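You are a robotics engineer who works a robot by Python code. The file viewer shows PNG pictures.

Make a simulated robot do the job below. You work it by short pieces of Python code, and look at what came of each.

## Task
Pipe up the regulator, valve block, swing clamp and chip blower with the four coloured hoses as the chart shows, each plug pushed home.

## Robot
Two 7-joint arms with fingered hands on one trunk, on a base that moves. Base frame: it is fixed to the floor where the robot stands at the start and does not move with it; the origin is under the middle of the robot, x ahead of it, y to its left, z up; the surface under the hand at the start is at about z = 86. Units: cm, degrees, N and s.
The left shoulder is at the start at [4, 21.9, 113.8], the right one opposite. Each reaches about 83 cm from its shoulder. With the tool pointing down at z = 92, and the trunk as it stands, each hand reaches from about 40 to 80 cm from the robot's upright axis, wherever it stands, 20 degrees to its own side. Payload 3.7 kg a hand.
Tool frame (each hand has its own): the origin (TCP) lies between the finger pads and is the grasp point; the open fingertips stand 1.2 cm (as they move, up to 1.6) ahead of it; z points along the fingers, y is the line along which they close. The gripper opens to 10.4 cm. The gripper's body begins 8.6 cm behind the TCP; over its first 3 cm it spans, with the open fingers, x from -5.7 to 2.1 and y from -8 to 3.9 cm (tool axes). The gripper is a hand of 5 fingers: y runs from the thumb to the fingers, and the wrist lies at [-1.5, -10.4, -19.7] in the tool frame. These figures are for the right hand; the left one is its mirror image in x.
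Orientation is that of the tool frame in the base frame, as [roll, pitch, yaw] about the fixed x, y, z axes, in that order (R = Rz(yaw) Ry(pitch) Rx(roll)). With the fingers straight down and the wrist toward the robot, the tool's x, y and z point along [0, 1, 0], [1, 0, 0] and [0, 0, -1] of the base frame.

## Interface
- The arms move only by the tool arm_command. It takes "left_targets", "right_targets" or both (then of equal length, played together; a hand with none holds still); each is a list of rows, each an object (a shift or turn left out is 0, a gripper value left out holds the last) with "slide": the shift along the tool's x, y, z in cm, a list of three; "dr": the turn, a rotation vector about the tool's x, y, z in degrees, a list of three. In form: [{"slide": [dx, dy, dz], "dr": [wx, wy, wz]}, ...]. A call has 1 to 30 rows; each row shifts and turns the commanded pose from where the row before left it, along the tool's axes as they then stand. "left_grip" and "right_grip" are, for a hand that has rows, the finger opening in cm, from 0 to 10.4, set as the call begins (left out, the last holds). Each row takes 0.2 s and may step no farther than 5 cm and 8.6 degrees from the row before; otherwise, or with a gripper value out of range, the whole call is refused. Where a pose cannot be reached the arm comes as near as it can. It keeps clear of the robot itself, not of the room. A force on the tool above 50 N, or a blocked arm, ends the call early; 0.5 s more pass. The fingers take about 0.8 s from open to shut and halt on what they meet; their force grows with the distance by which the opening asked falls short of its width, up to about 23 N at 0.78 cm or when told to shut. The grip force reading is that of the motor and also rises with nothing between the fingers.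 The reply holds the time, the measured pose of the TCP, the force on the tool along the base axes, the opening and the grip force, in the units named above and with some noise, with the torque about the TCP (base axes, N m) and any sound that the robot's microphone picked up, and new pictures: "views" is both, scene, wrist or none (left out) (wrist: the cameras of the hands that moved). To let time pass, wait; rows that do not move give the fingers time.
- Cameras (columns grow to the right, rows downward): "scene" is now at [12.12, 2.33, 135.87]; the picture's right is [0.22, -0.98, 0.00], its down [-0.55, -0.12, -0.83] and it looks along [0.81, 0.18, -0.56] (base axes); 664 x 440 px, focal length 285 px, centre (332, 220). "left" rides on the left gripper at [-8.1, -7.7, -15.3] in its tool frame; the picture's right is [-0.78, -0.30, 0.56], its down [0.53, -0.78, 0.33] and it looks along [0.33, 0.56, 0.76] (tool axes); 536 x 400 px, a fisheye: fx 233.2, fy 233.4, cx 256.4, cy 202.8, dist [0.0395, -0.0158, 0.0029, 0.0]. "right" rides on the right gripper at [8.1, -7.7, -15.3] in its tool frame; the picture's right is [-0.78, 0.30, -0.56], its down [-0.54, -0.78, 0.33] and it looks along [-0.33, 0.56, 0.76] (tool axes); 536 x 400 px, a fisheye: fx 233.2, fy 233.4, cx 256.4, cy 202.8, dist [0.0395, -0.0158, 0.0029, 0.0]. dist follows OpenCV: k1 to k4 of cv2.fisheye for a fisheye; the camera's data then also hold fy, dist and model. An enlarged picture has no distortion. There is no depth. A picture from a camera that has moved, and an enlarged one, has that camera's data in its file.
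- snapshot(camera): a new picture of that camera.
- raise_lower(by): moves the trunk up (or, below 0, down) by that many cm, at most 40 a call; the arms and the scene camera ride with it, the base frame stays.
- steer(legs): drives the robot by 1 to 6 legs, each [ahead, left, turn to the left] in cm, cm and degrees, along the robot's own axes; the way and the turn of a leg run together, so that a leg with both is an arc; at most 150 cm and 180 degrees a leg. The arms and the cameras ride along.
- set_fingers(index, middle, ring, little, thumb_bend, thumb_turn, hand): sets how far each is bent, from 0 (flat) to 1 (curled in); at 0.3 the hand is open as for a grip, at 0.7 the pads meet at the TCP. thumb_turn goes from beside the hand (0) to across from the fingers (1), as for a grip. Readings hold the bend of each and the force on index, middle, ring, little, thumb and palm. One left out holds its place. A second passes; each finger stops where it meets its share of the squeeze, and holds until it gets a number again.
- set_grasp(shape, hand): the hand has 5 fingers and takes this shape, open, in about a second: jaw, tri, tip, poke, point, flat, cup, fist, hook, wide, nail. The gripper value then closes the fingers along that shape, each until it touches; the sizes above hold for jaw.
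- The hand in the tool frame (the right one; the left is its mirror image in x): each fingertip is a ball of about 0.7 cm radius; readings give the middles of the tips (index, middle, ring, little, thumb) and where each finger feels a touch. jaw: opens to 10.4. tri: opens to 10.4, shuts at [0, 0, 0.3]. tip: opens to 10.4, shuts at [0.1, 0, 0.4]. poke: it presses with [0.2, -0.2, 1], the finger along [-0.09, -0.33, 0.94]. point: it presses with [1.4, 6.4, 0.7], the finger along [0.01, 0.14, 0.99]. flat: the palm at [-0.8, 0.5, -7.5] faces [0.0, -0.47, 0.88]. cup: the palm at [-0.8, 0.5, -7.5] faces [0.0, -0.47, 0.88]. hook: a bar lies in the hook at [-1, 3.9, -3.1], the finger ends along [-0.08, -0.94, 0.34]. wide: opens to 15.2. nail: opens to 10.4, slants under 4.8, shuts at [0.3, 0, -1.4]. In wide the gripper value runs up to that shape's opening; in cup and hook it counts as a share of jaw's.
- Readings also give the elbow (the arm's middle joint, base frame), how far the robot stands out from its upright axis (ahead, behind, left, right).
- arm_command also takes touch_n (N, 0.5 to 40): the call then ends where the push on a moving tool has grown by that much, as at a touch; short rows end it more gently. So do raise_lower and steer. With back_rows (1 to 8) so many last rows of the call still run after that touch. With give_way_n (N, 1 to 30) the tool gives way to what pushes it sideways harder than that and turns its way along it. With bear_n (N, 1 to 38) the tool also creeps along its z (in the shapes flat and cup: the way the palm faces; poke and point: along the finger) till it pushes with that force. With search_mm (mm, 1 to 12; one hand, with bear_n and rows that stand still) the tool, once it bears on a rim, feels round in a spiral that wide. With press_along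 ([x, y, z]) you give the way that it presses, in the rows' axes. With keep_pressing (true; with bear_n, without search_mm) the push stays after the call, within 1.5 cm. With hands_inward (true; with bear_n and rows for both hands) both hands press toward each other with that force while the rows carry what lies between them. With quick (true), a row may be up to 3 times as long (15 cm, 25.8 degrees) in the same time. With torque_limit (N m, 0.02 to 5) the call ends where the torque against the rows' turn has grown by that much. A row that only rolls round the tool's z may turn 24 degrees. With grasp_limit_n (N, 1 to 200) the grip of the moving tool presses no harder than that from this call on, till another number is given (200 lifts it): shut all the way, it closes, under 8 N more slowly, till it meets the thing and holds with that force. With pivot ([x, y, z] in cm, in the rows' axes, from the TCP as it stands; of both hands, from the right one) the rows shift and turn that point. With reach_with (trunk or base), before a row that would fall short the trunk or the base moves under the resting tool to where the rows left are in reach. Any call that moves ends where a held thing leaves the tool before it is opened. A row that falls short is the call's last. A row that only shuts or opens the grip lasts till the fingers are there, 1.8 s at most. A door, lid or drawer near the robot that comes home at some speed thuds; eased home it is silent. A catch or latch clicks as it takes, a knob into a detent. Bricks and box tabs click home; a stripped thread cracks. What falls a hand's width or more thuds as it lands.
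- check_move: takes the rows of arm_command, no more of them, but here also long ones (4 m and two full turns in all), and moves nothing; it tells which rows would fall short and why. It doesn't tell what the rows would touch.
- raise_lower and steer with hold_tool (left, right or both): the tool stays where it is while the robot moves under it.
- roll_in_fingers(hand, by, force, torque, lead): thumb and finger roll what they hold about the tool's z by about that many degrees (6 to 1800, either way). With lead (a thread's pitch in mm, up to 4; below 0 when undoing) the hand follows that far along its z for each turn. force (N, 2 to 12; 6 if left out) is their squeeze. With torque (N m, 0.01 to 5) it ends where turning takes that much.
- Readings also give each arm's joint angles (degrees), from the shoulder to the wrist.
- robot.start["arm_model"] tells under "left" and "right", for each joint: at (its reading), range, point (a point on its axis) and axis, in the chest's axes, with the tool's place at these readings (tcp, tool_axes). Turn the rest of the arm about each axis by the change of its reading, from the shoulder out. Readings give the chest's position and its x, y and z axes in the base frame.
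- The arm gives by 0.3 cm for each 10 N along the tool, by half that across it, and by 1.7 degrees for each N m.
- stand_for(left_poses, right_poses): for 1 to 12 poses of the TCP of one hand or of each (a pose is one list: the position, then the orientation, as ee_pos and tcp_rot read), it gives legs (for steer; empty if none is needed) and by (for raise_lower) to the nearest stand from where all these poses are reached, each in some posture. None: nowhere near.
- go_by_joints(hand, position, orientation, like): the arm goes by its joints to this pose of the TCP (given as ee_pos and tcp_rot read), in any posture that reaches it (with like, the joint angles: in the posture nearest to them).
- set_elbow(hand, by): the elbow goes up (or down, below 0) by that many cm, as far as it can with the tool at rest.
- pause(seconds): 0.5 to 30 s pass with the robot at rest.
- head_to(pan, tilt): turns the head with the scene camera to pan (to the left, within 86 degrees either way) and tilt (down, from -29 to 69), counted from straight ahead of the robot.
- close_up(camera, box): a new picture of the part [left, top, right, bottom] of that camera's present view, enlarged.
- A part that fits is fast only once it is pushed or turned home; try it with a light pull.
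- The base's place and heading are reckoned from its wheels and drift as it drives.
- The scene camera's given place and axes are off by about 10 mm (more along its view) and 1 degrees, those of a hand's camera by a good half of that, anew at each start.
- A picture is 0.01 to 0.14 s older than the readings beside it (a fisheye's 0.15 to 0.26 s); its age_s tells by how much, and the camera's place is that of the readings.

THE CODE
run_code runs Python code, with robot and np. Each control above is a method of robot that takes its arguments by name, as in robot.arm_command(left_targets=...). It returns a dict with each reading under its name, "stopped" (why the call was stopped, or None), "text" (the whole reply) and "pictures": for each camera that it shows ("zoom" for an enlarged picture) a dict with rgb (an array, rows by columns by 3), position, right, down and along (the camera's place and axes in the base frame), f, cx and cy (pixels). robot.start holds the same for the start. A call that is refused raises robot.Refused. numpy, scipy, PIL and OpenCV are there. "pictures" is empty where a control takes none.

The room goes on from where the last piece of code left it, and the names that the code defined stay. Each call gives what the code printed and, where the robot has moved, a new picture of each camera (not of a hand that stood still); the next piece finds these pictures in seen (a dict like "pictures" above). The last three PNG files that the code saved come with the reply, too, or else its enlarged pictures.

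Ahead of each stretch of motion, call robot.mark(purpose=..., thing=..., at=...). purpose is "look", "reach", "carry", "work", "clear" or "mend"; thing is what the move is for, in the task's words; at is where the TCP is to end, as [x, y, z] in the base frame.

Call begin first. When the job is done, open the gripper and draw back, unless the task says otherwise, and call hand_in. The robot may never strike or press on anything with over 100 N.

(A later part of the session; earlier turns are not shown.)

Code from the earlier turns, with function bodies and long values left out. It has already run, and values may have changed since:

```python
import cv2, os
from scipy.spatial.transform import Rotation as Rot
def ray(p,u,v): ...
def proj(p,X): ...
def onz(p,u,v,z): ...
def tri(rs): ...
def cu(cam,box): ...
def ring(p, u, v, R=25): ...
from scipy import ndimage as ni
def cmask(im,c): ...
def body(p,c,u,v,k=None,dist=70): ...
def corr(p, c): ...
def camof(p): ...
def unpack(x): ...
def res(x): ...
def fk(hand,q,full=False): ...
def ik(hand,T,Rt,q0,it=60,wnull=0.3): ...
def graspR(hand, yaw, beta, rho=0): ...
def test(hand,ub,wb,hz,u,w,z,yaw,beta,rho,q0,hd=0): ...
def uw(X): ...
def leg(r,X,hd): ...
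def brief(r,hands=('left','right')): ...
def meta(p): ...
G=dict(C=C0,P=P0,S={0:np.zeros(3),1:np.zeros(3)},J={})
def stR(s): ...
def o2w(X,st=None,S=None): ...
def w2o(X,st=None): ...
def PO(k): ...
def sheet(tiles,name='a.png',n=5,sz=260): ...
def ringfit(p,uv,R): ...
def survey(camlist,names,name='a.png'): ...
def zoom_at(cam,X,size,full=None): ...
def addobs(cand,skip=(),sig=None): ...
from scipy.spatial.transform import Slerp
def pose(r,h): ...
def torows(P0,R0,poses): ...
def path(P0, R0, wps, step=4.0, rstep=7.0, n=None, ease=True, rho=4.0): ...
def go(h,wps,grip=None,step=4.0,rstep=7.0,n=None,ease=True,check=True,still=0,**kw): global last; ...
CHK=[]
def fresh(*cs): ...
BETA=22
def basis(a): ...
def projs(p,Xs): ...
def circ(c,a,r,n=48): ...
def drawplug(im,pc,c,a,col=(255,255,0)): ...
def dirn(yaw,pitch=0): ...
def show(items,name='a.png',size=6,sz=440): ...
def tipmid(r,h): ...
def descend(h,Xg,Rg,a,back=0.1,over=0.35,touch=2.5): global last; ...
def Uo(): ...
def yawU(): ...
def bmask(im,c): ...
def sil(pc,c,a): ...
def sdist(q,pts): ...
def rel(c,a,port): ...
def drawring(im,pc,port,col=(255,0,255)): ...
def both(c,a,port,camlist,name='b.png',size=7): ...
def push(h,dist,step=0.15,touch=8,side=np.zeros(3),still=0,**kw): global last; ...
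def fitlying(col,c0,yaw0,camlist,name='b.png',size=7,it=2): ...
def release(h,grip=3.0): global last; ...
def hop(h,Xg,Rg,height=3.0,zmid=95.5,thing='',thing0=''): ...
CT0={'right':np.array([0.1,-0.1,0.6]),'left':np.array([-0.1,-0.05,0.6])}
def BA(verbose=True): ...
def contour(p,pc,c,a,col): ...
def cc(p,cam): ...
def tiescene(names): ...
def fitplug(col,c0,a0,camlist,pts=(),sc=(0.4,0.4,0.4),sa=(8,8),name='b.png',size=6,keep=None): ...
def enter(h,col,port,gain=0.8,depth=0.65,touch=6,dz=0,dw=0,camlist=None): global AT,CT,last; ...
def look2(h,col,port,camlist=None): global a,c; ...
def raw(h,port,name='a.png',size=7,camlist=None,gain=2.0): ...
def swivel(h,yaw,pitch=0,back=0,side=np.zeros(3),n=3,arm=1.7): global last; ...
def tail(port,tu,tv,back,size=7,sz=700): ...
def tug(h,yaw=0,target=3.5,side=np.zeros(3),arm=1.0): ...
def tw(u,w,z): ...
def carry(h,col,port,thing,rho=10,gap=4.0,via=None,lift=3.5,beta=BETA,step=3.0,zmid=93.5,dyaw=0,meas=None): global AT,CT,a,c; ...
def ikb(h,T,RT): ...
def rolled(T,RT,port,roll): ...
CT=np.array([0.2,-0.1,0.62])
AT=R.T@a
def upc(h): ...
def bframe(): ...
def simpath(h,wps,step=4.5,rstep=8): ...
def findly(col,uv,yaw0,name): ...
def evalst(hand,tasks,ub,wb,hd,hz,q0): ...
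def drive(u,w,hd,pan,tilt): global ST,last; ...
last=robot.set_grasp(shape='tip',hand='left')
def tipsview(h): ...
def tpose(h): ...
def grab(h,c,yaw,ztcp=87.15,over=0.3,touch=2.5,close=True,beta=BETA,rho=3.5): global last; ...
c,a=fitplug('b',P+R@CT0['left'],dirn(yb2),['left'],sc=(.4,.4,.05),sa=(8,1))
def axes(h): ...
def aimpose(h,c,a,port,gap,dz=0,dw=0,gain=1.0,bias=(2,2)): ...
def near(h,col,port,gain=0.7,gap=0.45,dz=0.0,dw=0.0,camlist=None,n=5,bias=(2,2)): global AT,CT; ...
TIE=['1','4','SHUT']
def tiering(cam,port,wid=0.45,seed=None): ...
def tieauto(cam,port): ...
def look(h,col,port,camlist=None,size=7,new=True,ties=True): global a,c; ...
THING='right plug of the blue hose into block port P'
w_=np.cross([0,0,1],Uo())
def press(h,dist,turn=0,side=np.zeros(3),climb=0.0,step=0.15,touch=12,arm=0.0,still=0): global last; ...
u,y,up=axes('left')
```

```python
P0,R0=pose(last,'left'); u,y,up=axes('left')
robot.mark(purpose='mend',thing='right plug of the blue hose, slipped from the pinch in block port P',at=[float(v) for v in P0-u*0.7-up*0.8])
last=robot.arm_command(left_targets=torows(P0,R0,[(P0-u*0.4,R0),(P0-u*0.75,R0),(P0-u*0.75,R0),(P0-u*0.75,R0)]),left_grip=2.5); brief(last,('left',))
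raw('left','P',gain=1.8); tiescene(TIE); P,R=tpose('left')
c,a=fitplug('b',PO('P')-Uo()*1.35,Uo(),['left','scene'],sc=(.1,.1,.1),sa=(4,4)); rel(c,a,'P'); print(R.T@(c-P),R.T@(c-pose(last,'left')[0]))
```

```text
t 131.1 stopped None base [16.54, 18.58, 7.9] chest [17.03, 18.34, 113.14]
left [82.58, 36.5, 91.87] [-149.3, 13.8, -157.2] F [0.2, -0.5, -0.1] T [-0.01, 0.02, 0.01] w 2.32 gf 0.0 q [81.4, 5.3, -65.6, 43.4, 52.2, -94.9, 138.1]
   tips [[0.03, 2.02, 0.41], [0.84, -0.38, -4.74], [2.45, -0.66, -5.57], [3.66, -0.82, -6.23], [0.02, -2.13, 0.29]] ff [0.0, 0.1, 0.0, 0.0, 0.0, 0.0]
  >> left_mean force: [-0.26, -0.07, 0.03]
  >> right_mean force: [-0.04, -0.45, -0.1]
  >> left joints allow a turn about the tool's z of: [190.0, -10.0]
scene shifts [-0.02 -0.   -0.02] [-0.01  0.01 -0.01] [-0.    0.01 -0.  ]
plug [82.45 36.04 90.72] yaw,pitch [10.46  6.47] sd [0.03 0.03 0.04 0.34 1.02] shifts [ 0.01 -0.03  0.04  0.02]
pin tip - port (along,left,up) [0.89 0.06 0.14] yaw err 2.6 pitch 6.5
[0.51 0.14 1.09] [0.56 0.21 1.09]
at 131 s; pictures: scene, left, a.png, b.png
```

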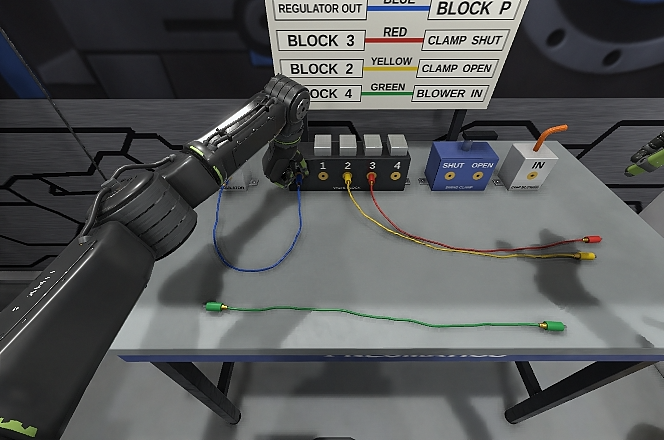

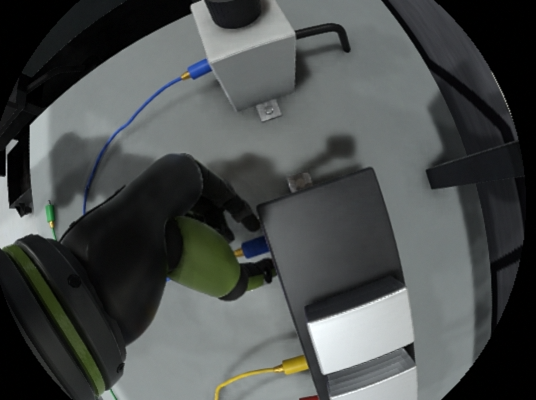

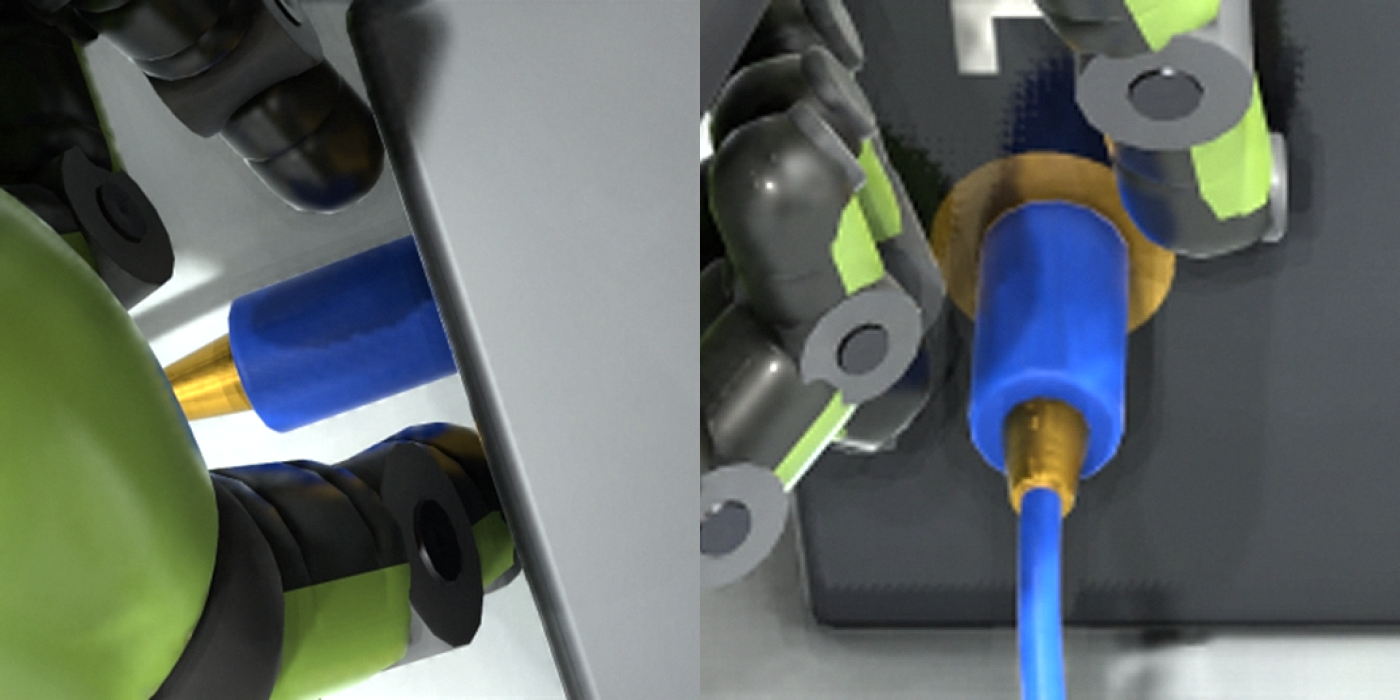

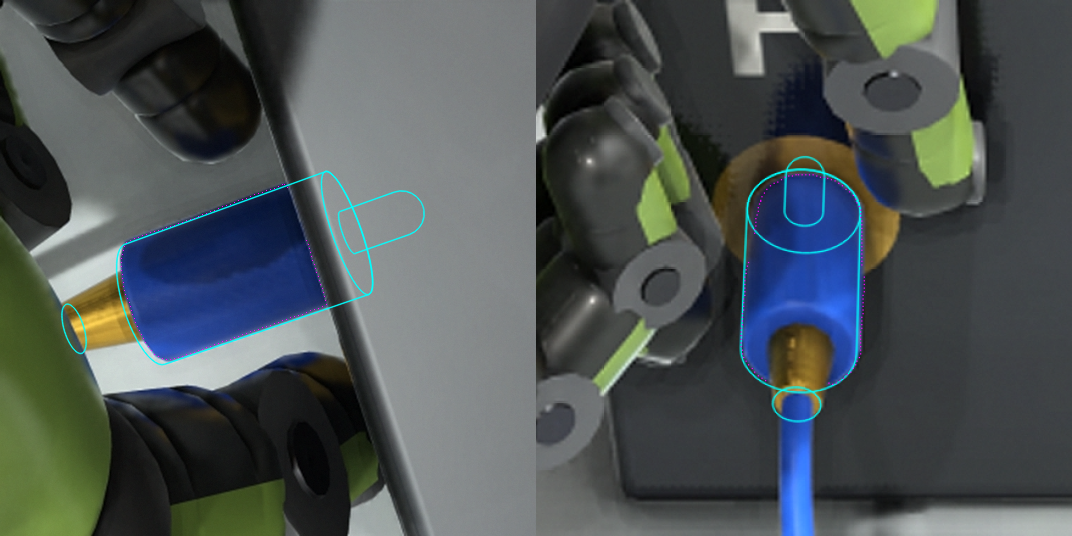

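```python
def regrip_pull(h,dv,port,what,pull=0.3):
    global last
    last=robot.arm_command(**{h+'_targets':[{'slide':[float(v)/2 for v in dv]}]*2})
    last=robot.arm_command(**{h+'_targets':[{'slide':[0,0,0]}]*2,h+'_grip':0.0}); brief(last,(h,))
    robot.mark(purpose='work',thing='light pull on the '+what,at=[float(v) for v in pose(last,h)[0]-Uo()*0.1])
    press(h,-pull,touch=None,step=0.15,still=2)
regrip_pull('left',[0.56,0.14,0.55],'P','blue plug in block port P',pull=0.33)
raw('left','P',gain=1.8)
```

```text
t 133.5 stopped None base [16.54, 18.58, 7.9] chest [17.05, 18.35, 113.14]
left [82.09, 36.19, 91.12] [-149.3, 13.9, -157.1] F [1.4, -0.8, 1.0] T [0.02, -0.02, 0.0] w 0.83 gf 22.8 q [80.4, 5.6, -65.7, 44.9, 51.8, -94.8, 139.2]
   tips [[-0.07, 1.23, 0.42], [0.83, -0.22, -5.62], [2.56, -0.72, -6.29], [3.52, -0.73, -6.84], [0.03, -1.11, 0.23]] ff [22.0, 0.1, 0.1, 0.1, 22.0, 0.0]
  >> left_mean force: [0.13, 0.08, 0.03]
  >> left_touch: [[-0.08, 0.8, 0.28], -, -, -, [0.01, -0.8, 0.2]]
  >> right_mean force: [-0.16, -0.24, -0.01]
  >> left joints allow a turn about the tool's z of: [200.0, -20.0]
t 134.7 stopped None base [16.55, 18.58, 7.9] chest [17.24, 18.2, 113.13]
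left [82.1, 36.1, 91.2] [-149.3, 14.1, -157.1] F [7.5, 0.7, 1.0] T [0.01, -0.02, -0.03] w 0.84 gf 22.9 q [80.1, 6.4, -65.6, 46.8, 51.7, -95.2, 139.9]
   tips [[-0.07, 1.1, 0.49], [0.8, -0.23, -5.86], [2.56, -0.47, -6.59], [3.68, -0.56, -7.11], [-0.09, -1.23, 0.31]] ff [21.3, 0.0, 0.0, 0.0, 22.8, 0.0]
  >> left_mean force: [7.16, -0.13, 0.59]
  >> left_touch: [[-0.03, 0.78, 0.28], -, -, -, [-0.13, -0.76, 0.22]]
  >> right_mean force: [-0.21, 0.14, 0.01]
  >> left joints allow a turn about the tool's z of: [200.0, -20.0]
went (u,index,up) [-0.   -0.12  0.02] F [ 7.07 -1.26 -0.04]
at 135 s; pictures: scene, left, a.png
```

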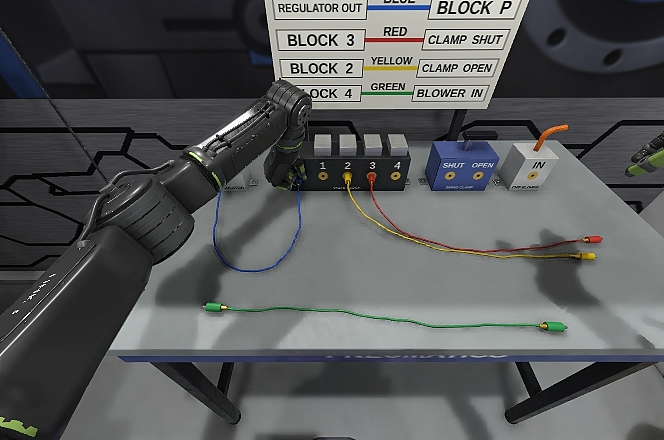

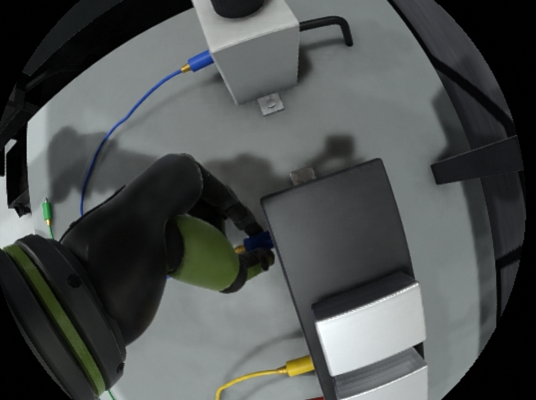

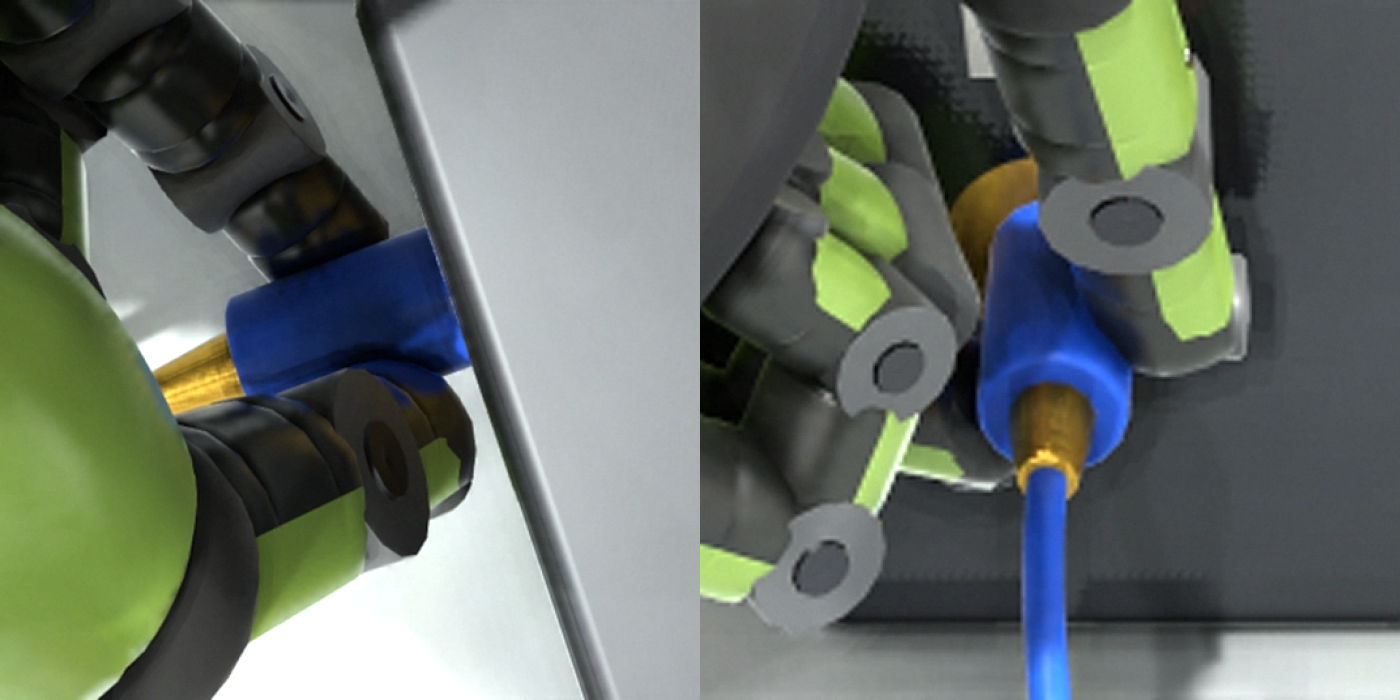

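```python
B,RB,hd=bframe(); P,R=pose(last,'left')
park=B+RB@[47,44,108]; Rp=graspR('left',hd-55,BETA)
mid=Slerp([0,1],Rot.from_matrix(np.array([R,Rp])))
wpsL=[(P-Uo()*2.5-R[:,2]*3,R),(P-Uo()*10+[0,7,9],mid(0.35).as_matrix()),(park,Rp)]
simpath('left',wpsL); go('left',wpsL,step=4.5,rstep=8,check='only')
if 'every row' in CHK[-1]:
    robot.mark(purpose='clear',thing='right plug of the blue hose',at=[float(v) for v in park])
    release('left',3.0); go('left',wpsL,step=4.5,rstep=8,check=False)
    fresh('scene','left','right'); TIE=['1','4','SHUT']; tiescene(TIE)
    cg,yg=fitlying('g',PO('gL'),yawU()+86,['scene'],it=3)
    show([('scene',PO(k)-Uo()*1.3,Uo()) for k in ('OUT','P','2')],'a.png')
```

```text
0 [ 79.  10. -65.  55.  53. -99. 143.] 0.0 16
4 [  84.   32.  -68.   91.   58. -106.  134.] 0.0 9
8 [ 89.  58. -68. 111.  64. -97. 110.] 0.0 18
12 [ 89.  85. -64. 108.  76. -78.  67.] 0.0 36
13 [ 88.  87. -64. 107.  77. -75.  62.] 0.0 37
14 every row is in reach
left fingertips at the last pose, as now bent (base frame): [[57.7, 69.2, 107.6], [54.6, 70.7, 113.1], [53.0, 71.9, 113.1], [52.2, 72.8, 113.1], [56.0, 67.7, 107.7]]
rows 14 miss [-0.12  0.1  -0.02] [-0.18  0.34  0.15]
t 141.1 stopped None base [16.54, 18.58, 7.9] chest [16.79, 18.37, 113.22]
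left [56.94, 68.72, 107.98] [-179.6, 21.9, 133.2] F [0.3, -0.1, -0.9] T [0.0, 0.01, 0.01] w 3.12 gf 0.2 q [84.3, 86.7, -59.8, 107.3, 76.9, -76.6, 62.7]
   tips [[0.04, 2.2, 0.38], [0.9, -0.44, -4.72], [2.51, -0.74, -5.59], [3.58, -0.74, -6.2], [0.05, -2.3, 0.31]] ff [0.0, 0.1, 0.0, 0.0, 0.0, 0.0]
  >> left joints allow a turn about the tool's z of: [140.0, -130.0]
scene shifts [-0.02  0.01 -0.02] [-0.01  0.02 -0.01] [-0.    0.02 -0.  ]
plug [49.29 44.25 86.79] yaw,pitch [94.37  0.05] sd [0.04 0.05 0.02 0.54 0.3 ] shifts [ 0.   -0.02]
plug [49.29 44.25 86.79] yaw,pitch [94.25  0.05] sd [0.04 0.05 0.02 0.54 0.3 ] shifts [ 0.   -0.03]
plug [49.28 44.25 86.79] yaw,pitch [94.35  0.06] sd [0.04 0.05 0.02 0.53 0.3 ] shifts [ 0.   -0.03]
at 141 s; pictures: scene, left, b.png, a.png
```

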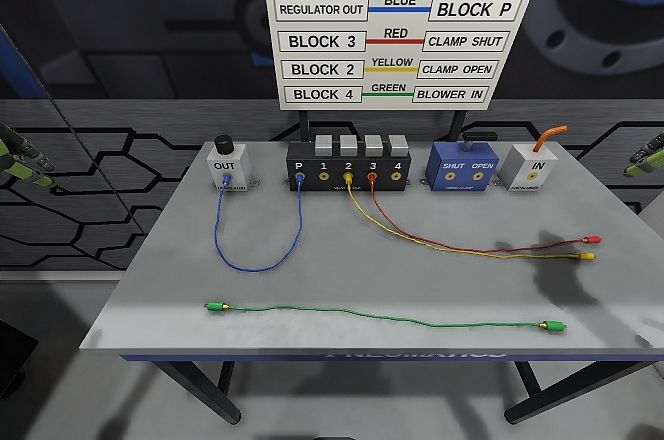

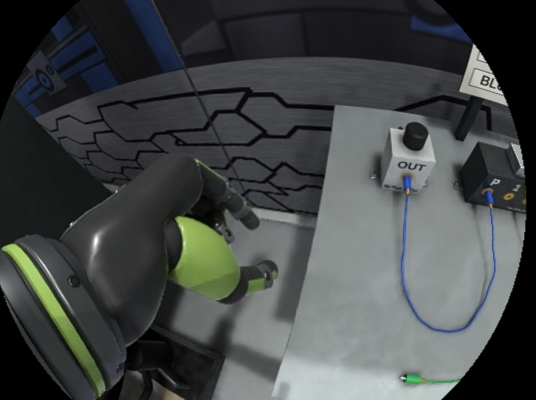

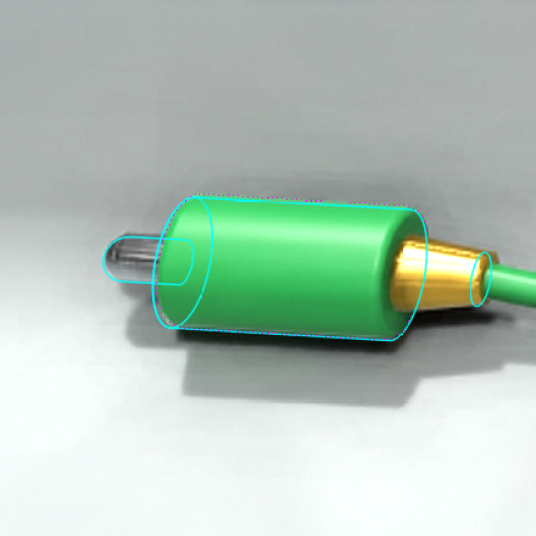

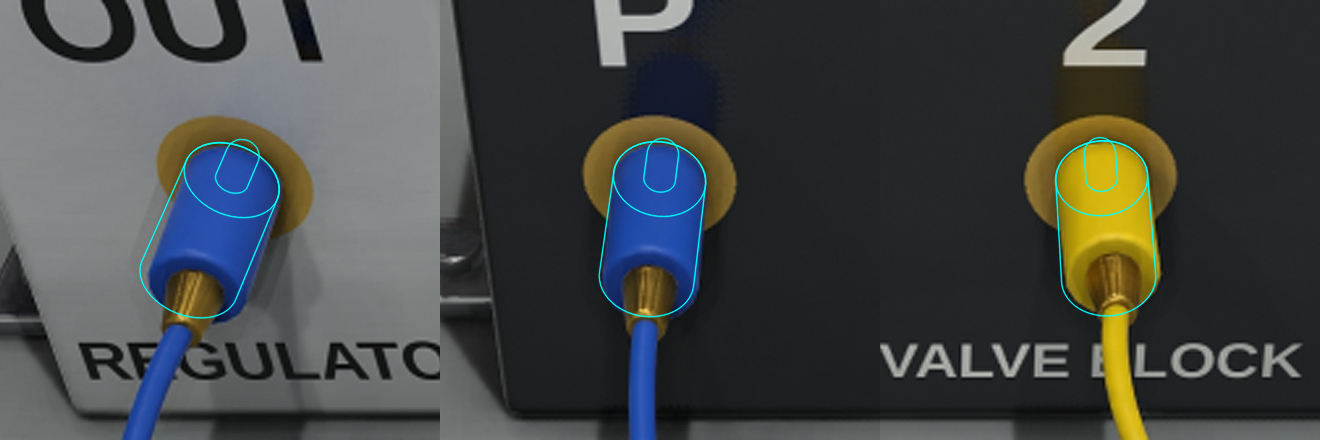

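```python
Rg=graspR('right',yg,BETA); pre=cg+[0,0,3.6]
P,R=pose(last,'right'); mid=Slerp([0,1],Rot.from_matrix(np.array([R,Rg])))
wps=[(P*0.25+pre*0.75+[0,0,1.5],mid(0.8).as_matrix()),(pre,Rg)]
simpath('right',wps); go('right',wps,step=4.4,check='only')
if 'every row' in CHK[-1]:
    robot.mark(purpose='reach',thing='left plug of the green hose',at=[float(v) for v in cg+[0,0,.5]])
    go('right',wps,step=4.4,check=False); fresh('scene','right')
    cg,yg=fitlying('g',cg,yg,['right'])
```

```text
0 [ 102.   84.  -75.  112. -108.   84. -103.] 0.0 31
4 [ 100.   73.  -77.  132. -111.   87.  -82.] 0.0 12
8 [  98.   47.  -84.  138. -119.   91.  -60.] 0.0 6
12 [  97.   17.  -94.  127. -128.   90.  -49.] 0.0 17
16 [  94.   -9. -101.  106. -132.   82.  -46.] 0.0 14
17 [  93.  -11. -102.  103. -132.   81.  -47.] 0.0 12
18 every row is in reach
right fingertips at the last pose, as now bent (base frame): [[51.4, 44.8, 89.9], [49.0, 41.8, 94.3], [48.9, 40.0, 94.5], [48.9, 38.7, 94.7], [46.9, 44.4, 90.0]]
rows 18 miss [-0.11  0.14 -0.04] [-0.02  0.28 -0.24]
t 145.1 stopped None base [16.54, 18.58, 7.9] chest [16.82, 18.73, 113.22]
right [49.17, 44.39, 90.35] [-179.7, -22.0, 94.0] F [0.0, -0.9, 0.5] T [0.02, 0.02, 0.01] w 3.19 gf 0.2 q [83.1, -9.5, -94.7, 104.0, -139.6, 89.3, -53.8]
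   tips [[0.01, 2.21, 0.32], [-0.9, -0.41, -4.67], [-2.47, -0.68, -5.54], [-3.56, -0.86, -6.18], [0.03, -2.25, 0.24]] ff [0.0, 0.0, 0.0, 0.0, 0.1, 0.0]
  >> right joints allow a turn about the tool's z of: [60.0, -160.0]
plug [49.19 44.72 86.78] yaw,pitch [94.4   0.06] sd [0.04 0.04 0.02 0.47 0.3 ] shifts [-0.  0.]
plug [49.18 44.78 86.78] yaw,pitch [94.34  0.03] sd [0.04 0.04 0.02 0.47 0.3 ] shifts [-0.    0.01]
at 145 s; pictures: scene, right, b.png
```

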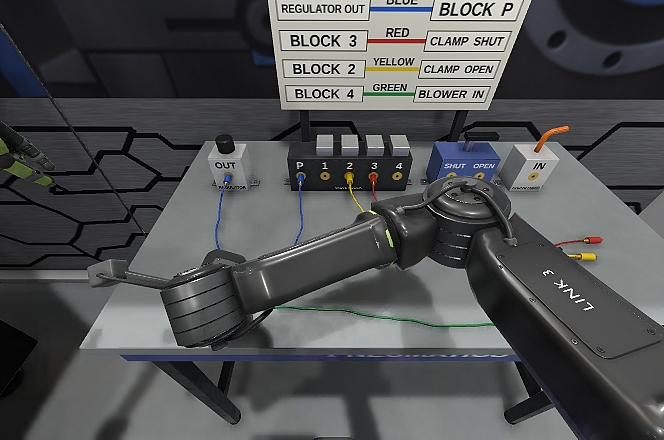

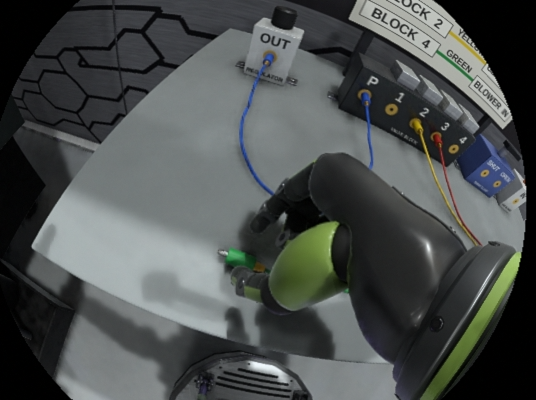

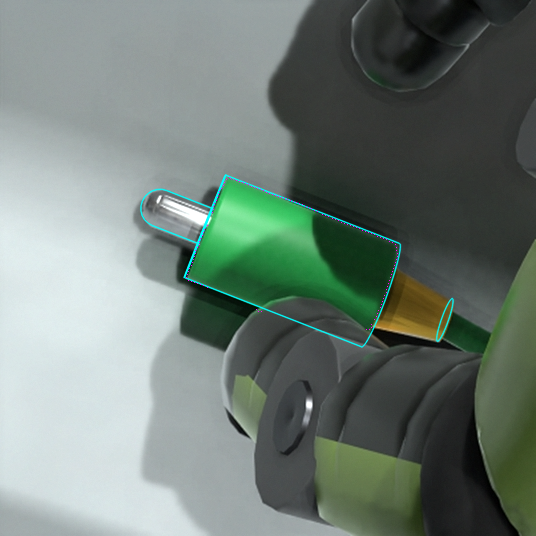

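```python
grab('right',cg,yg,ztcp=87.25,rho=0,over=0.4)
fresh('scene','right'); P,R=tpose('right')
c,a=fitplug('g',P+R@CT0['right'],dirn(yg),['right'],sc=(.4,.4,.05),sa=(8,1)); print('in tool',R.T@(c-P),R.T@a)
```

```text
t 147.9 stopped stopped in row 9 (right hand): the force on the tool changed by as much as was asked; the commanded pose now lies on the row's line, as far along as the tool got base [16.54, 18.58, 7.9] chest [16.76, 18.66, 113.43]
right [49.35, 44.38, 87.43] [179.9, -22.1, 94.8] F [0.3, -0.2, 2.1] T [-0.03, 0.02, 0.01] w 2.92 gf 0.0 q [76.9, -8.9, -96.3, 102.8, -146.1, 88.6, -55.6]
   tips [[0.01, 2.21, 0.32], [-0.9, -0.41, -4.67], [-2.47, -0.68, -5.54], [-3.56, -0.86, -6.18], [0.03, -2.25, 0.24]] ff [0.0, 0.0, 0.1, 0.0, 1.8, 0.0]
  >> right_touch: [-, -, -, -, [-0.65, -2.37, 1.22]]
  >> right joints allow a turn about the tool's z of: [60.0, -160.0]
  >> stopped in row 9 (right hand): the force on the tool changed by as much as was asked; the commanded pose now lies on the row's line, as far along as the tool got
aim [49.24 44.41 87.25]
t 149.4 stopped None base [16.54, 18.58, 7.9] chest [16.77, 18.68, 113.42]
right [49.23, 44.34, 87.21] [179.8, -22.0, 94.7] F [0.6, 0.4, 1.7] T [-0.01, 0.0, 0.02] w 0.97 gf 9.8 q [76.8, -8.9, -96.4, 102.8, -146.2, 88.6, -55.6]
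   tips [[0.3, 1.2, 0.43], [-0.82, -0.33, -5.07], [-2.55, -0.68, -5.88], [-3.64, -0.8, -6.55], [0.04, -1.22, 0.26]] ff [13.3, 0.0, 0.1, 0.1, 14.2, 0.0]
  >> left_mean force: [-0.1, -0.09, -0.03]
  >> right_mean force: [-0.38, -0.35, 1.67]
  >> right_touch: [[0.32, 0.77, 0.41], -, -, -, [0.02, -0.68, 0.4]]
  >> right joints allow a turn about the tool's z of: [60.0, -160.0]
plug [49.33 44.39 86.78] yaw,pitch [102.57  -0.1 ] sd [0.05 0.04 0.04 0.54 0.75] shifts [ 0.02 -0.02]
in tool [-0.16  0.06  0.43] [ 0.92 -0.14  0.37]
at 150 s; pictures: scene, right, b.png
```

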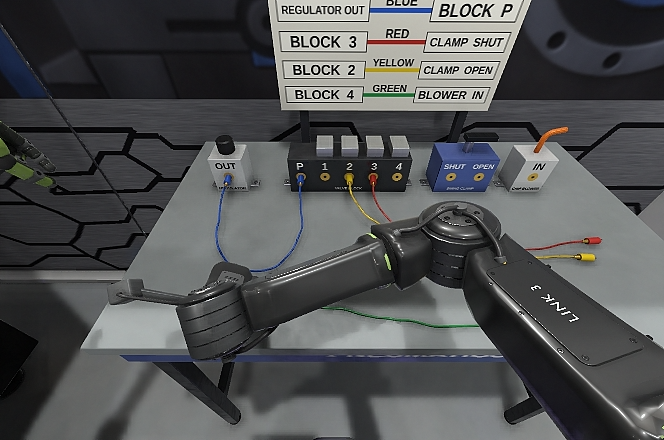

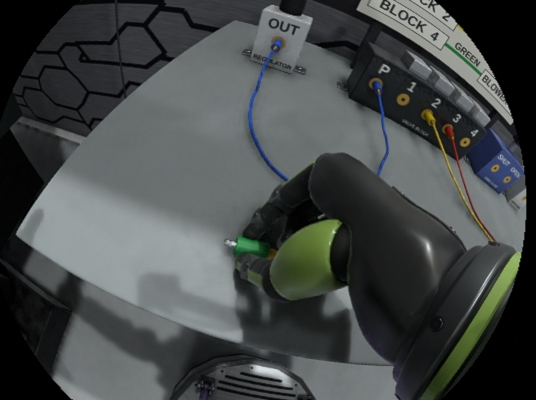

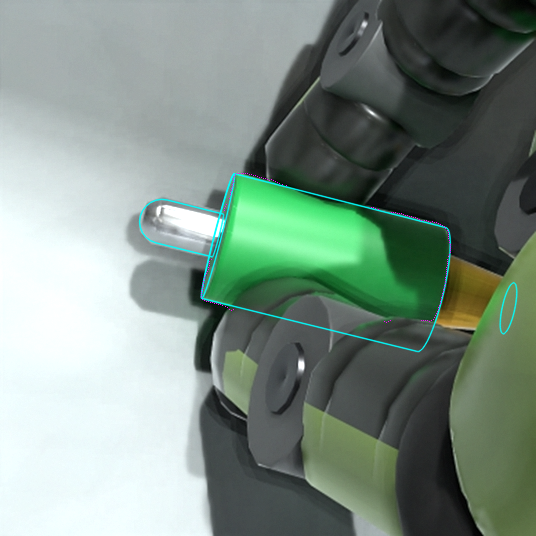

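```python
P0,R0=pose(last,'right'); ad=dirn(96)
robot.mark(purpose='mend',thing='left plug of the green hose, pinched too near its front',at=[float(v) for v in P0-ad*0.4])
release('right',2.3)
last=robot.arm_command(right_targets=torows(P0,R0,[(P0-ad*0.1+[0,0,0.12],R0),(P0-ad*0.42+[0,0,0.12],R0),(P0-ad*0.42,R0)])); brief(last,('right',))
fresh('right'); P,R=tpose('right')
c,a=fitplug('g',c,a,['right'],sc=(.4,.4,.03),sa=(8,1)); print('in tool',R.T@(c-P),R.T@a)
```

```text
t 152.2 stopped None base [16.54, 18.58, 7.9] chest [16.85, 18.79, 113.41]
right [49.36, 44.12, 87.32] [179.8, -22.1, 94.8] F [-0.7, -0.4, 0.5] T [0.01, -0.02, 0.01] w 2.32 gf 0.1 q [75.2, -8.0, -95.2, 103.6, -147.5, 89.7, -57.0]
   tips [[0.02, 1.88, 0.33], [-0.92, -0.34, -4.73], [-2.47, -0.65, -5.51], [-3.63, -0.81, -6.18], [0.03, -1.88, 0.3]] ff [0.0, 0.0, 0.0, 0.0, 0.0, 0.0]
  >> right joints allow a turn about the tool's z of: [50.0, -160.0]
plug [49.37 44.29 86.79] yaw,pitch [97.92 -0.6 ] sd [0.04 0.04 0.03 0.53 0.77] shifts [ 0.01 -0.02]
in tool [0.11 0.04 0.49] [ 0.92 -0.06  0.39]
at 152 s; pictures: scene, right, b.png
```

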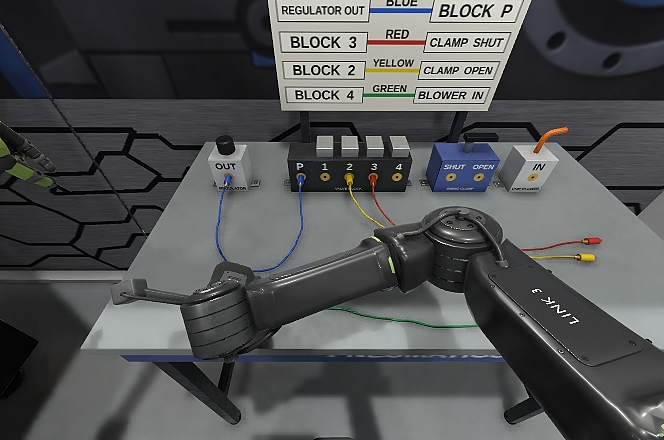

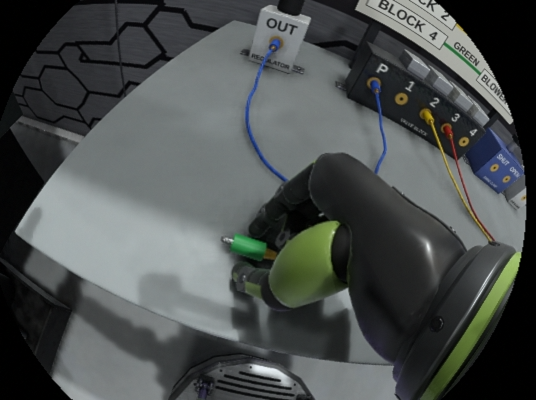

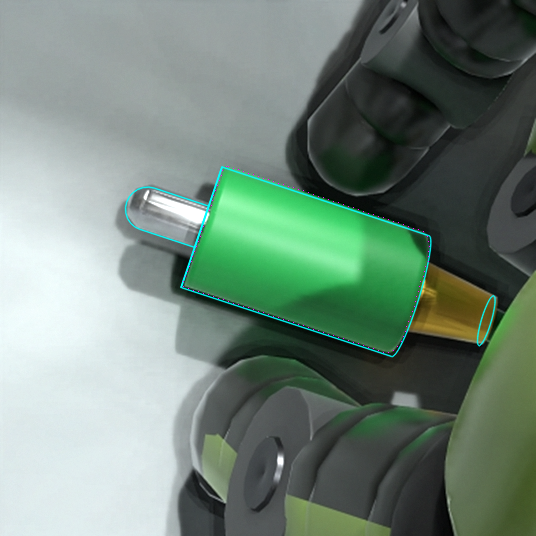

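```python
last=robot.arm_command(right_targets=[{'slide':[0,0,0]}]*2,right_grip=0.0); brief(last,('right',))
fresh('right'); P,R=tpose('right')
c,a=fitplug('g',c,a,['right'],sc=(.4,.4,.03),sa=(8,1),name='c.png'); print('in tool',R.T@(c-P),R.T@a)
ct=R.T@(c-P)
if last['right_gripper_width']>0.7 and -0.05<ct[0]<0.5:
    ok=carry('right','g','4','left plug of the green hose to block port 4',rho=25,gap=3.2,via=[(tw(66,29,96),0.3),(tw(75,13,97.5),0.7),(tw(80,3,95),0.97)],dyaw=-3,meas=(ct+[0,0,0.1],np.array([np.cos(np.radians(22)),0,np.sin(np.radians(22))])))
    if ok:
        TIE=['1','SHUT','OPEN']; look('right','g','4',new=False)
```

```text
t 153.9 stopped None base [16.54, 18.58, 7.9] chest [16.84, 18.79, 113.4]
right [49.36, 44.1, 87.32] [179.8, -22.1, 94.8] F [1.1, 0.6, 0.8] T [-0.02, -0.02, 0.0] w 0.81 gf 22.7 q [75.2, -8.0, -95.2, 103.6, -147.5, 89.7, -57.0]
   tips [[0.11, 0.99, 0.38], [-0.93, -0.31, -5.42], [-2.5, -0.65, -6.28], [-3.63, -0.69, -6.79], [-0.04, -1.34, 0.21]] ff [21.4, 0.1, 0.0, 0.0, 21.0, 0.0]
  >> left_mean force: [0.12, 0.0, -0.05]
  >> right_mean force: [0.24, 0.05, 0.54]
  >> right_touch: [[0.06, 0.66, 0.34], -, -, -, [-0.02, -0.78, 0.39]]
  >> right joints allow a turn about the tool's z of: [50.0, -160.0]
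plug [49.05 44.23 86.8 ] yaw,pitch [98.91 -1.  ] sd [0.04 0.04 0.03 0.48 0.58] shifts [ 0.   -0.01]
in tool [ 0.1  -0.27  0.47] [ 0.92 -0.07  0.39]
20 every row is in reach
right fingertips at the last pose, as now bent (base frame): [[81.6, 10.6, 90.6], [78.6, 9.3, 95.7], [76.8, 9.4, 96.0], [75.6, 9.3, 96.0], [81.3, 12.5, 91.6]]
rows 20 miss [-0.   -0.12 -0.  ] [-0.4  -0.32 -0.14]
t 158.4 stopped None base [16.54, 18.58, 7.9] chest [17.0, 18.74, 113.37]
right [81.4, 11.26, 91.17] [-153.7, -20.2, -4.8] F [0.7, -0.1, -0.2] T [0.01, -0.02, -0.03] w 0.77 gf 22.7 q [82.7, 26.2, -80.8, 75.3, -120.6, 93.5, -28.5]
   tips [[0.11, 0.99, 0.38], [-0.89, -0.15, -5.94], [-2.55, -0.54, -6.52], [-3.76, -0.59, -7.01], [0.11, -1.29, 0.12]] ff [20.5, 0.1, 0.0, 0.0, 19.6, 0.1]
  >> right_touch: [[0.05, 0.6, 0.37], -, -, -, [0.03, -0.8, 0.39]]
  >> right joints allow a turn about the tool's z of: [230.0, -220.0]
ring shift right [0.04 0.09 0.02] extent ratio 0.96
scene shifts [-0.02  0.01 -0.02] [-0.01  0.02 -0.  ]
plug [81.61 11.63 90.63] yaw,pitch [7.73 2.14] sd [0.04 0.03 0.05 0.3  0.75] shifts [-0.03  0.02  0.03  0.02]
pin tip - port (along,left,up) [-3.28 -0.11 -0.12] yaw err -0.2 pitch 2.1
in tool [-0.   -0.15  0.69] [ 0.93 -0.06  0.37] was [ 0.1  -0.27  0.57] [0.93 0.   0.37]
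at 158 s; pictures: scene, right, c.png, a.png, b.png
```

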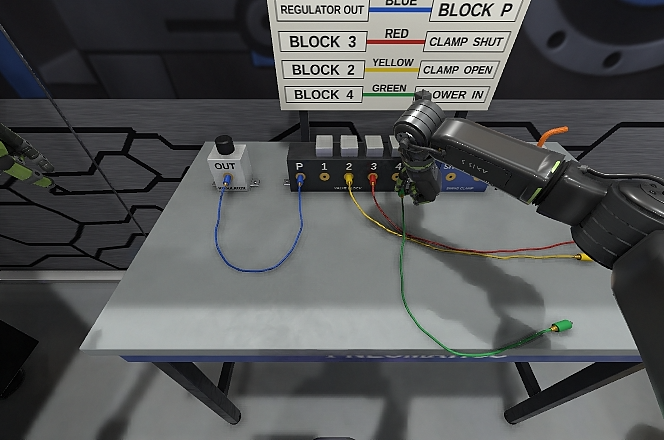

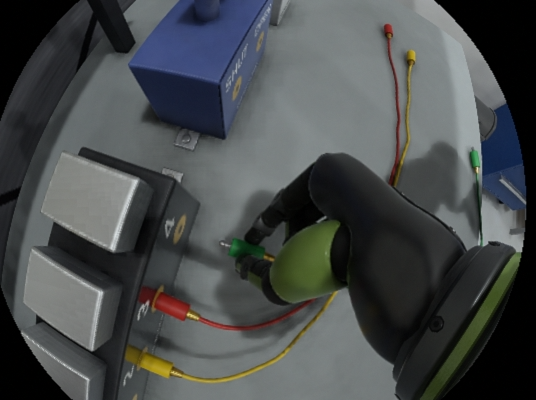

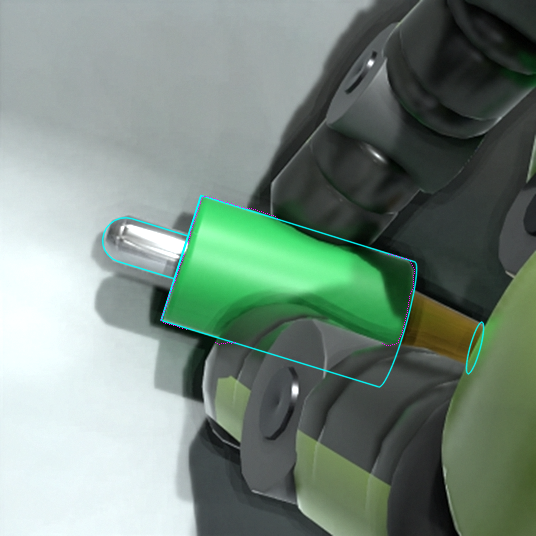

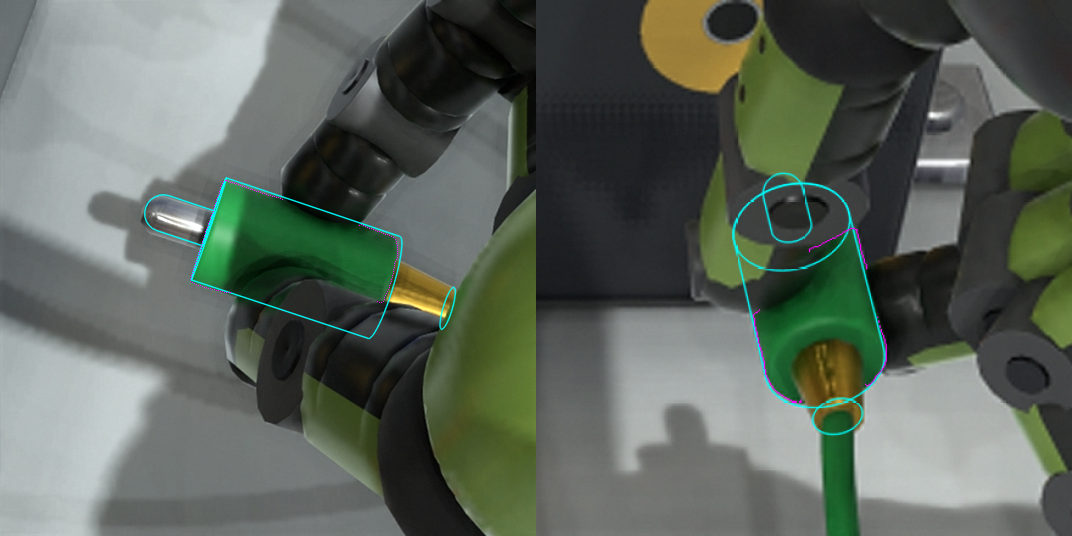

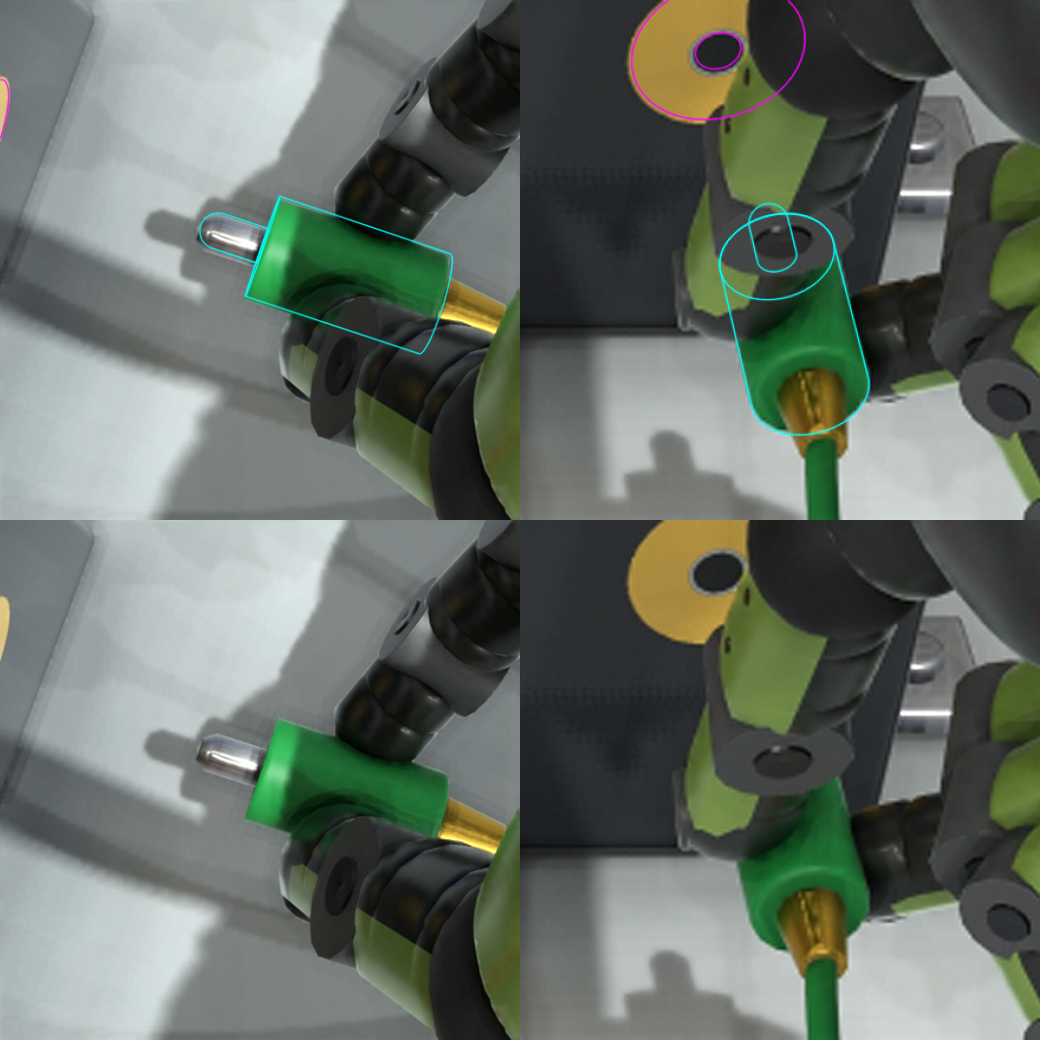

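```python
near('right','g','4',gain=0.85,bias=(2.5,2.5))
```

```text
rows 5 miss [-0.13 -0.13  0.04] [0.18 0.46 0.02]
t 159.7 stopped None base [16.54, 18.58, 7.9] chest [17.02, 18.75, 113.37]
right [84.1, 11.67, 91.53] [-154.6, -15.2, -5.4] F [0.4, -0.4, -1.1] T [0.0, 0.02, -0.03] w 0.77 gf 22.9 q [85.0, 18.5, -80.5, 57.6, -117.4, 93.7, -37.9]
   tips [[0.11, 0.99, 0.38], [-0.89, -0.15, -5.94], [-2.55, -0.54, -6.52], [-3.76, -0.59, -7.01], [0.11, -1.29, 0.12]] ff [20.4, 0.0, 0.0, 0.1, 19.4, 0.0]
  >> right_touch: [[0.13, 0.6, 0.39], -, -, -, [0.04, -0.81, 0.38]]
  >> right joints allow a turn about the tool's z of: [30.0, -200.0]
ring shift right [-0.28 -0.04 -0.  ] extent ratio 0.91
scene shifts [-0.02 -0.01 -0.02] [-0.01  0.   -0.01] [ 0.03 -0.03  0.02]
plug [84.2  12.09 91.04] yaw,pitch [ 5.95 -2.75] sd [0.04 0.03 0.04 0.3  0.61] shifts [ 0.   -0.02 -0.02 -0.  ]
pin tip - port (along,left,up) [-0.66 -0.07  0.1 ] yaw err -1.9 pitch -2.7
in tool [ 0.03 -0.14  0.74] [ 0.93 -0.05  0.36] was [-0.   -0.15  0.69] [ 0.93 -0.06  0.37]
at 160 s; pictures: scene, right, a.png, b.png
```

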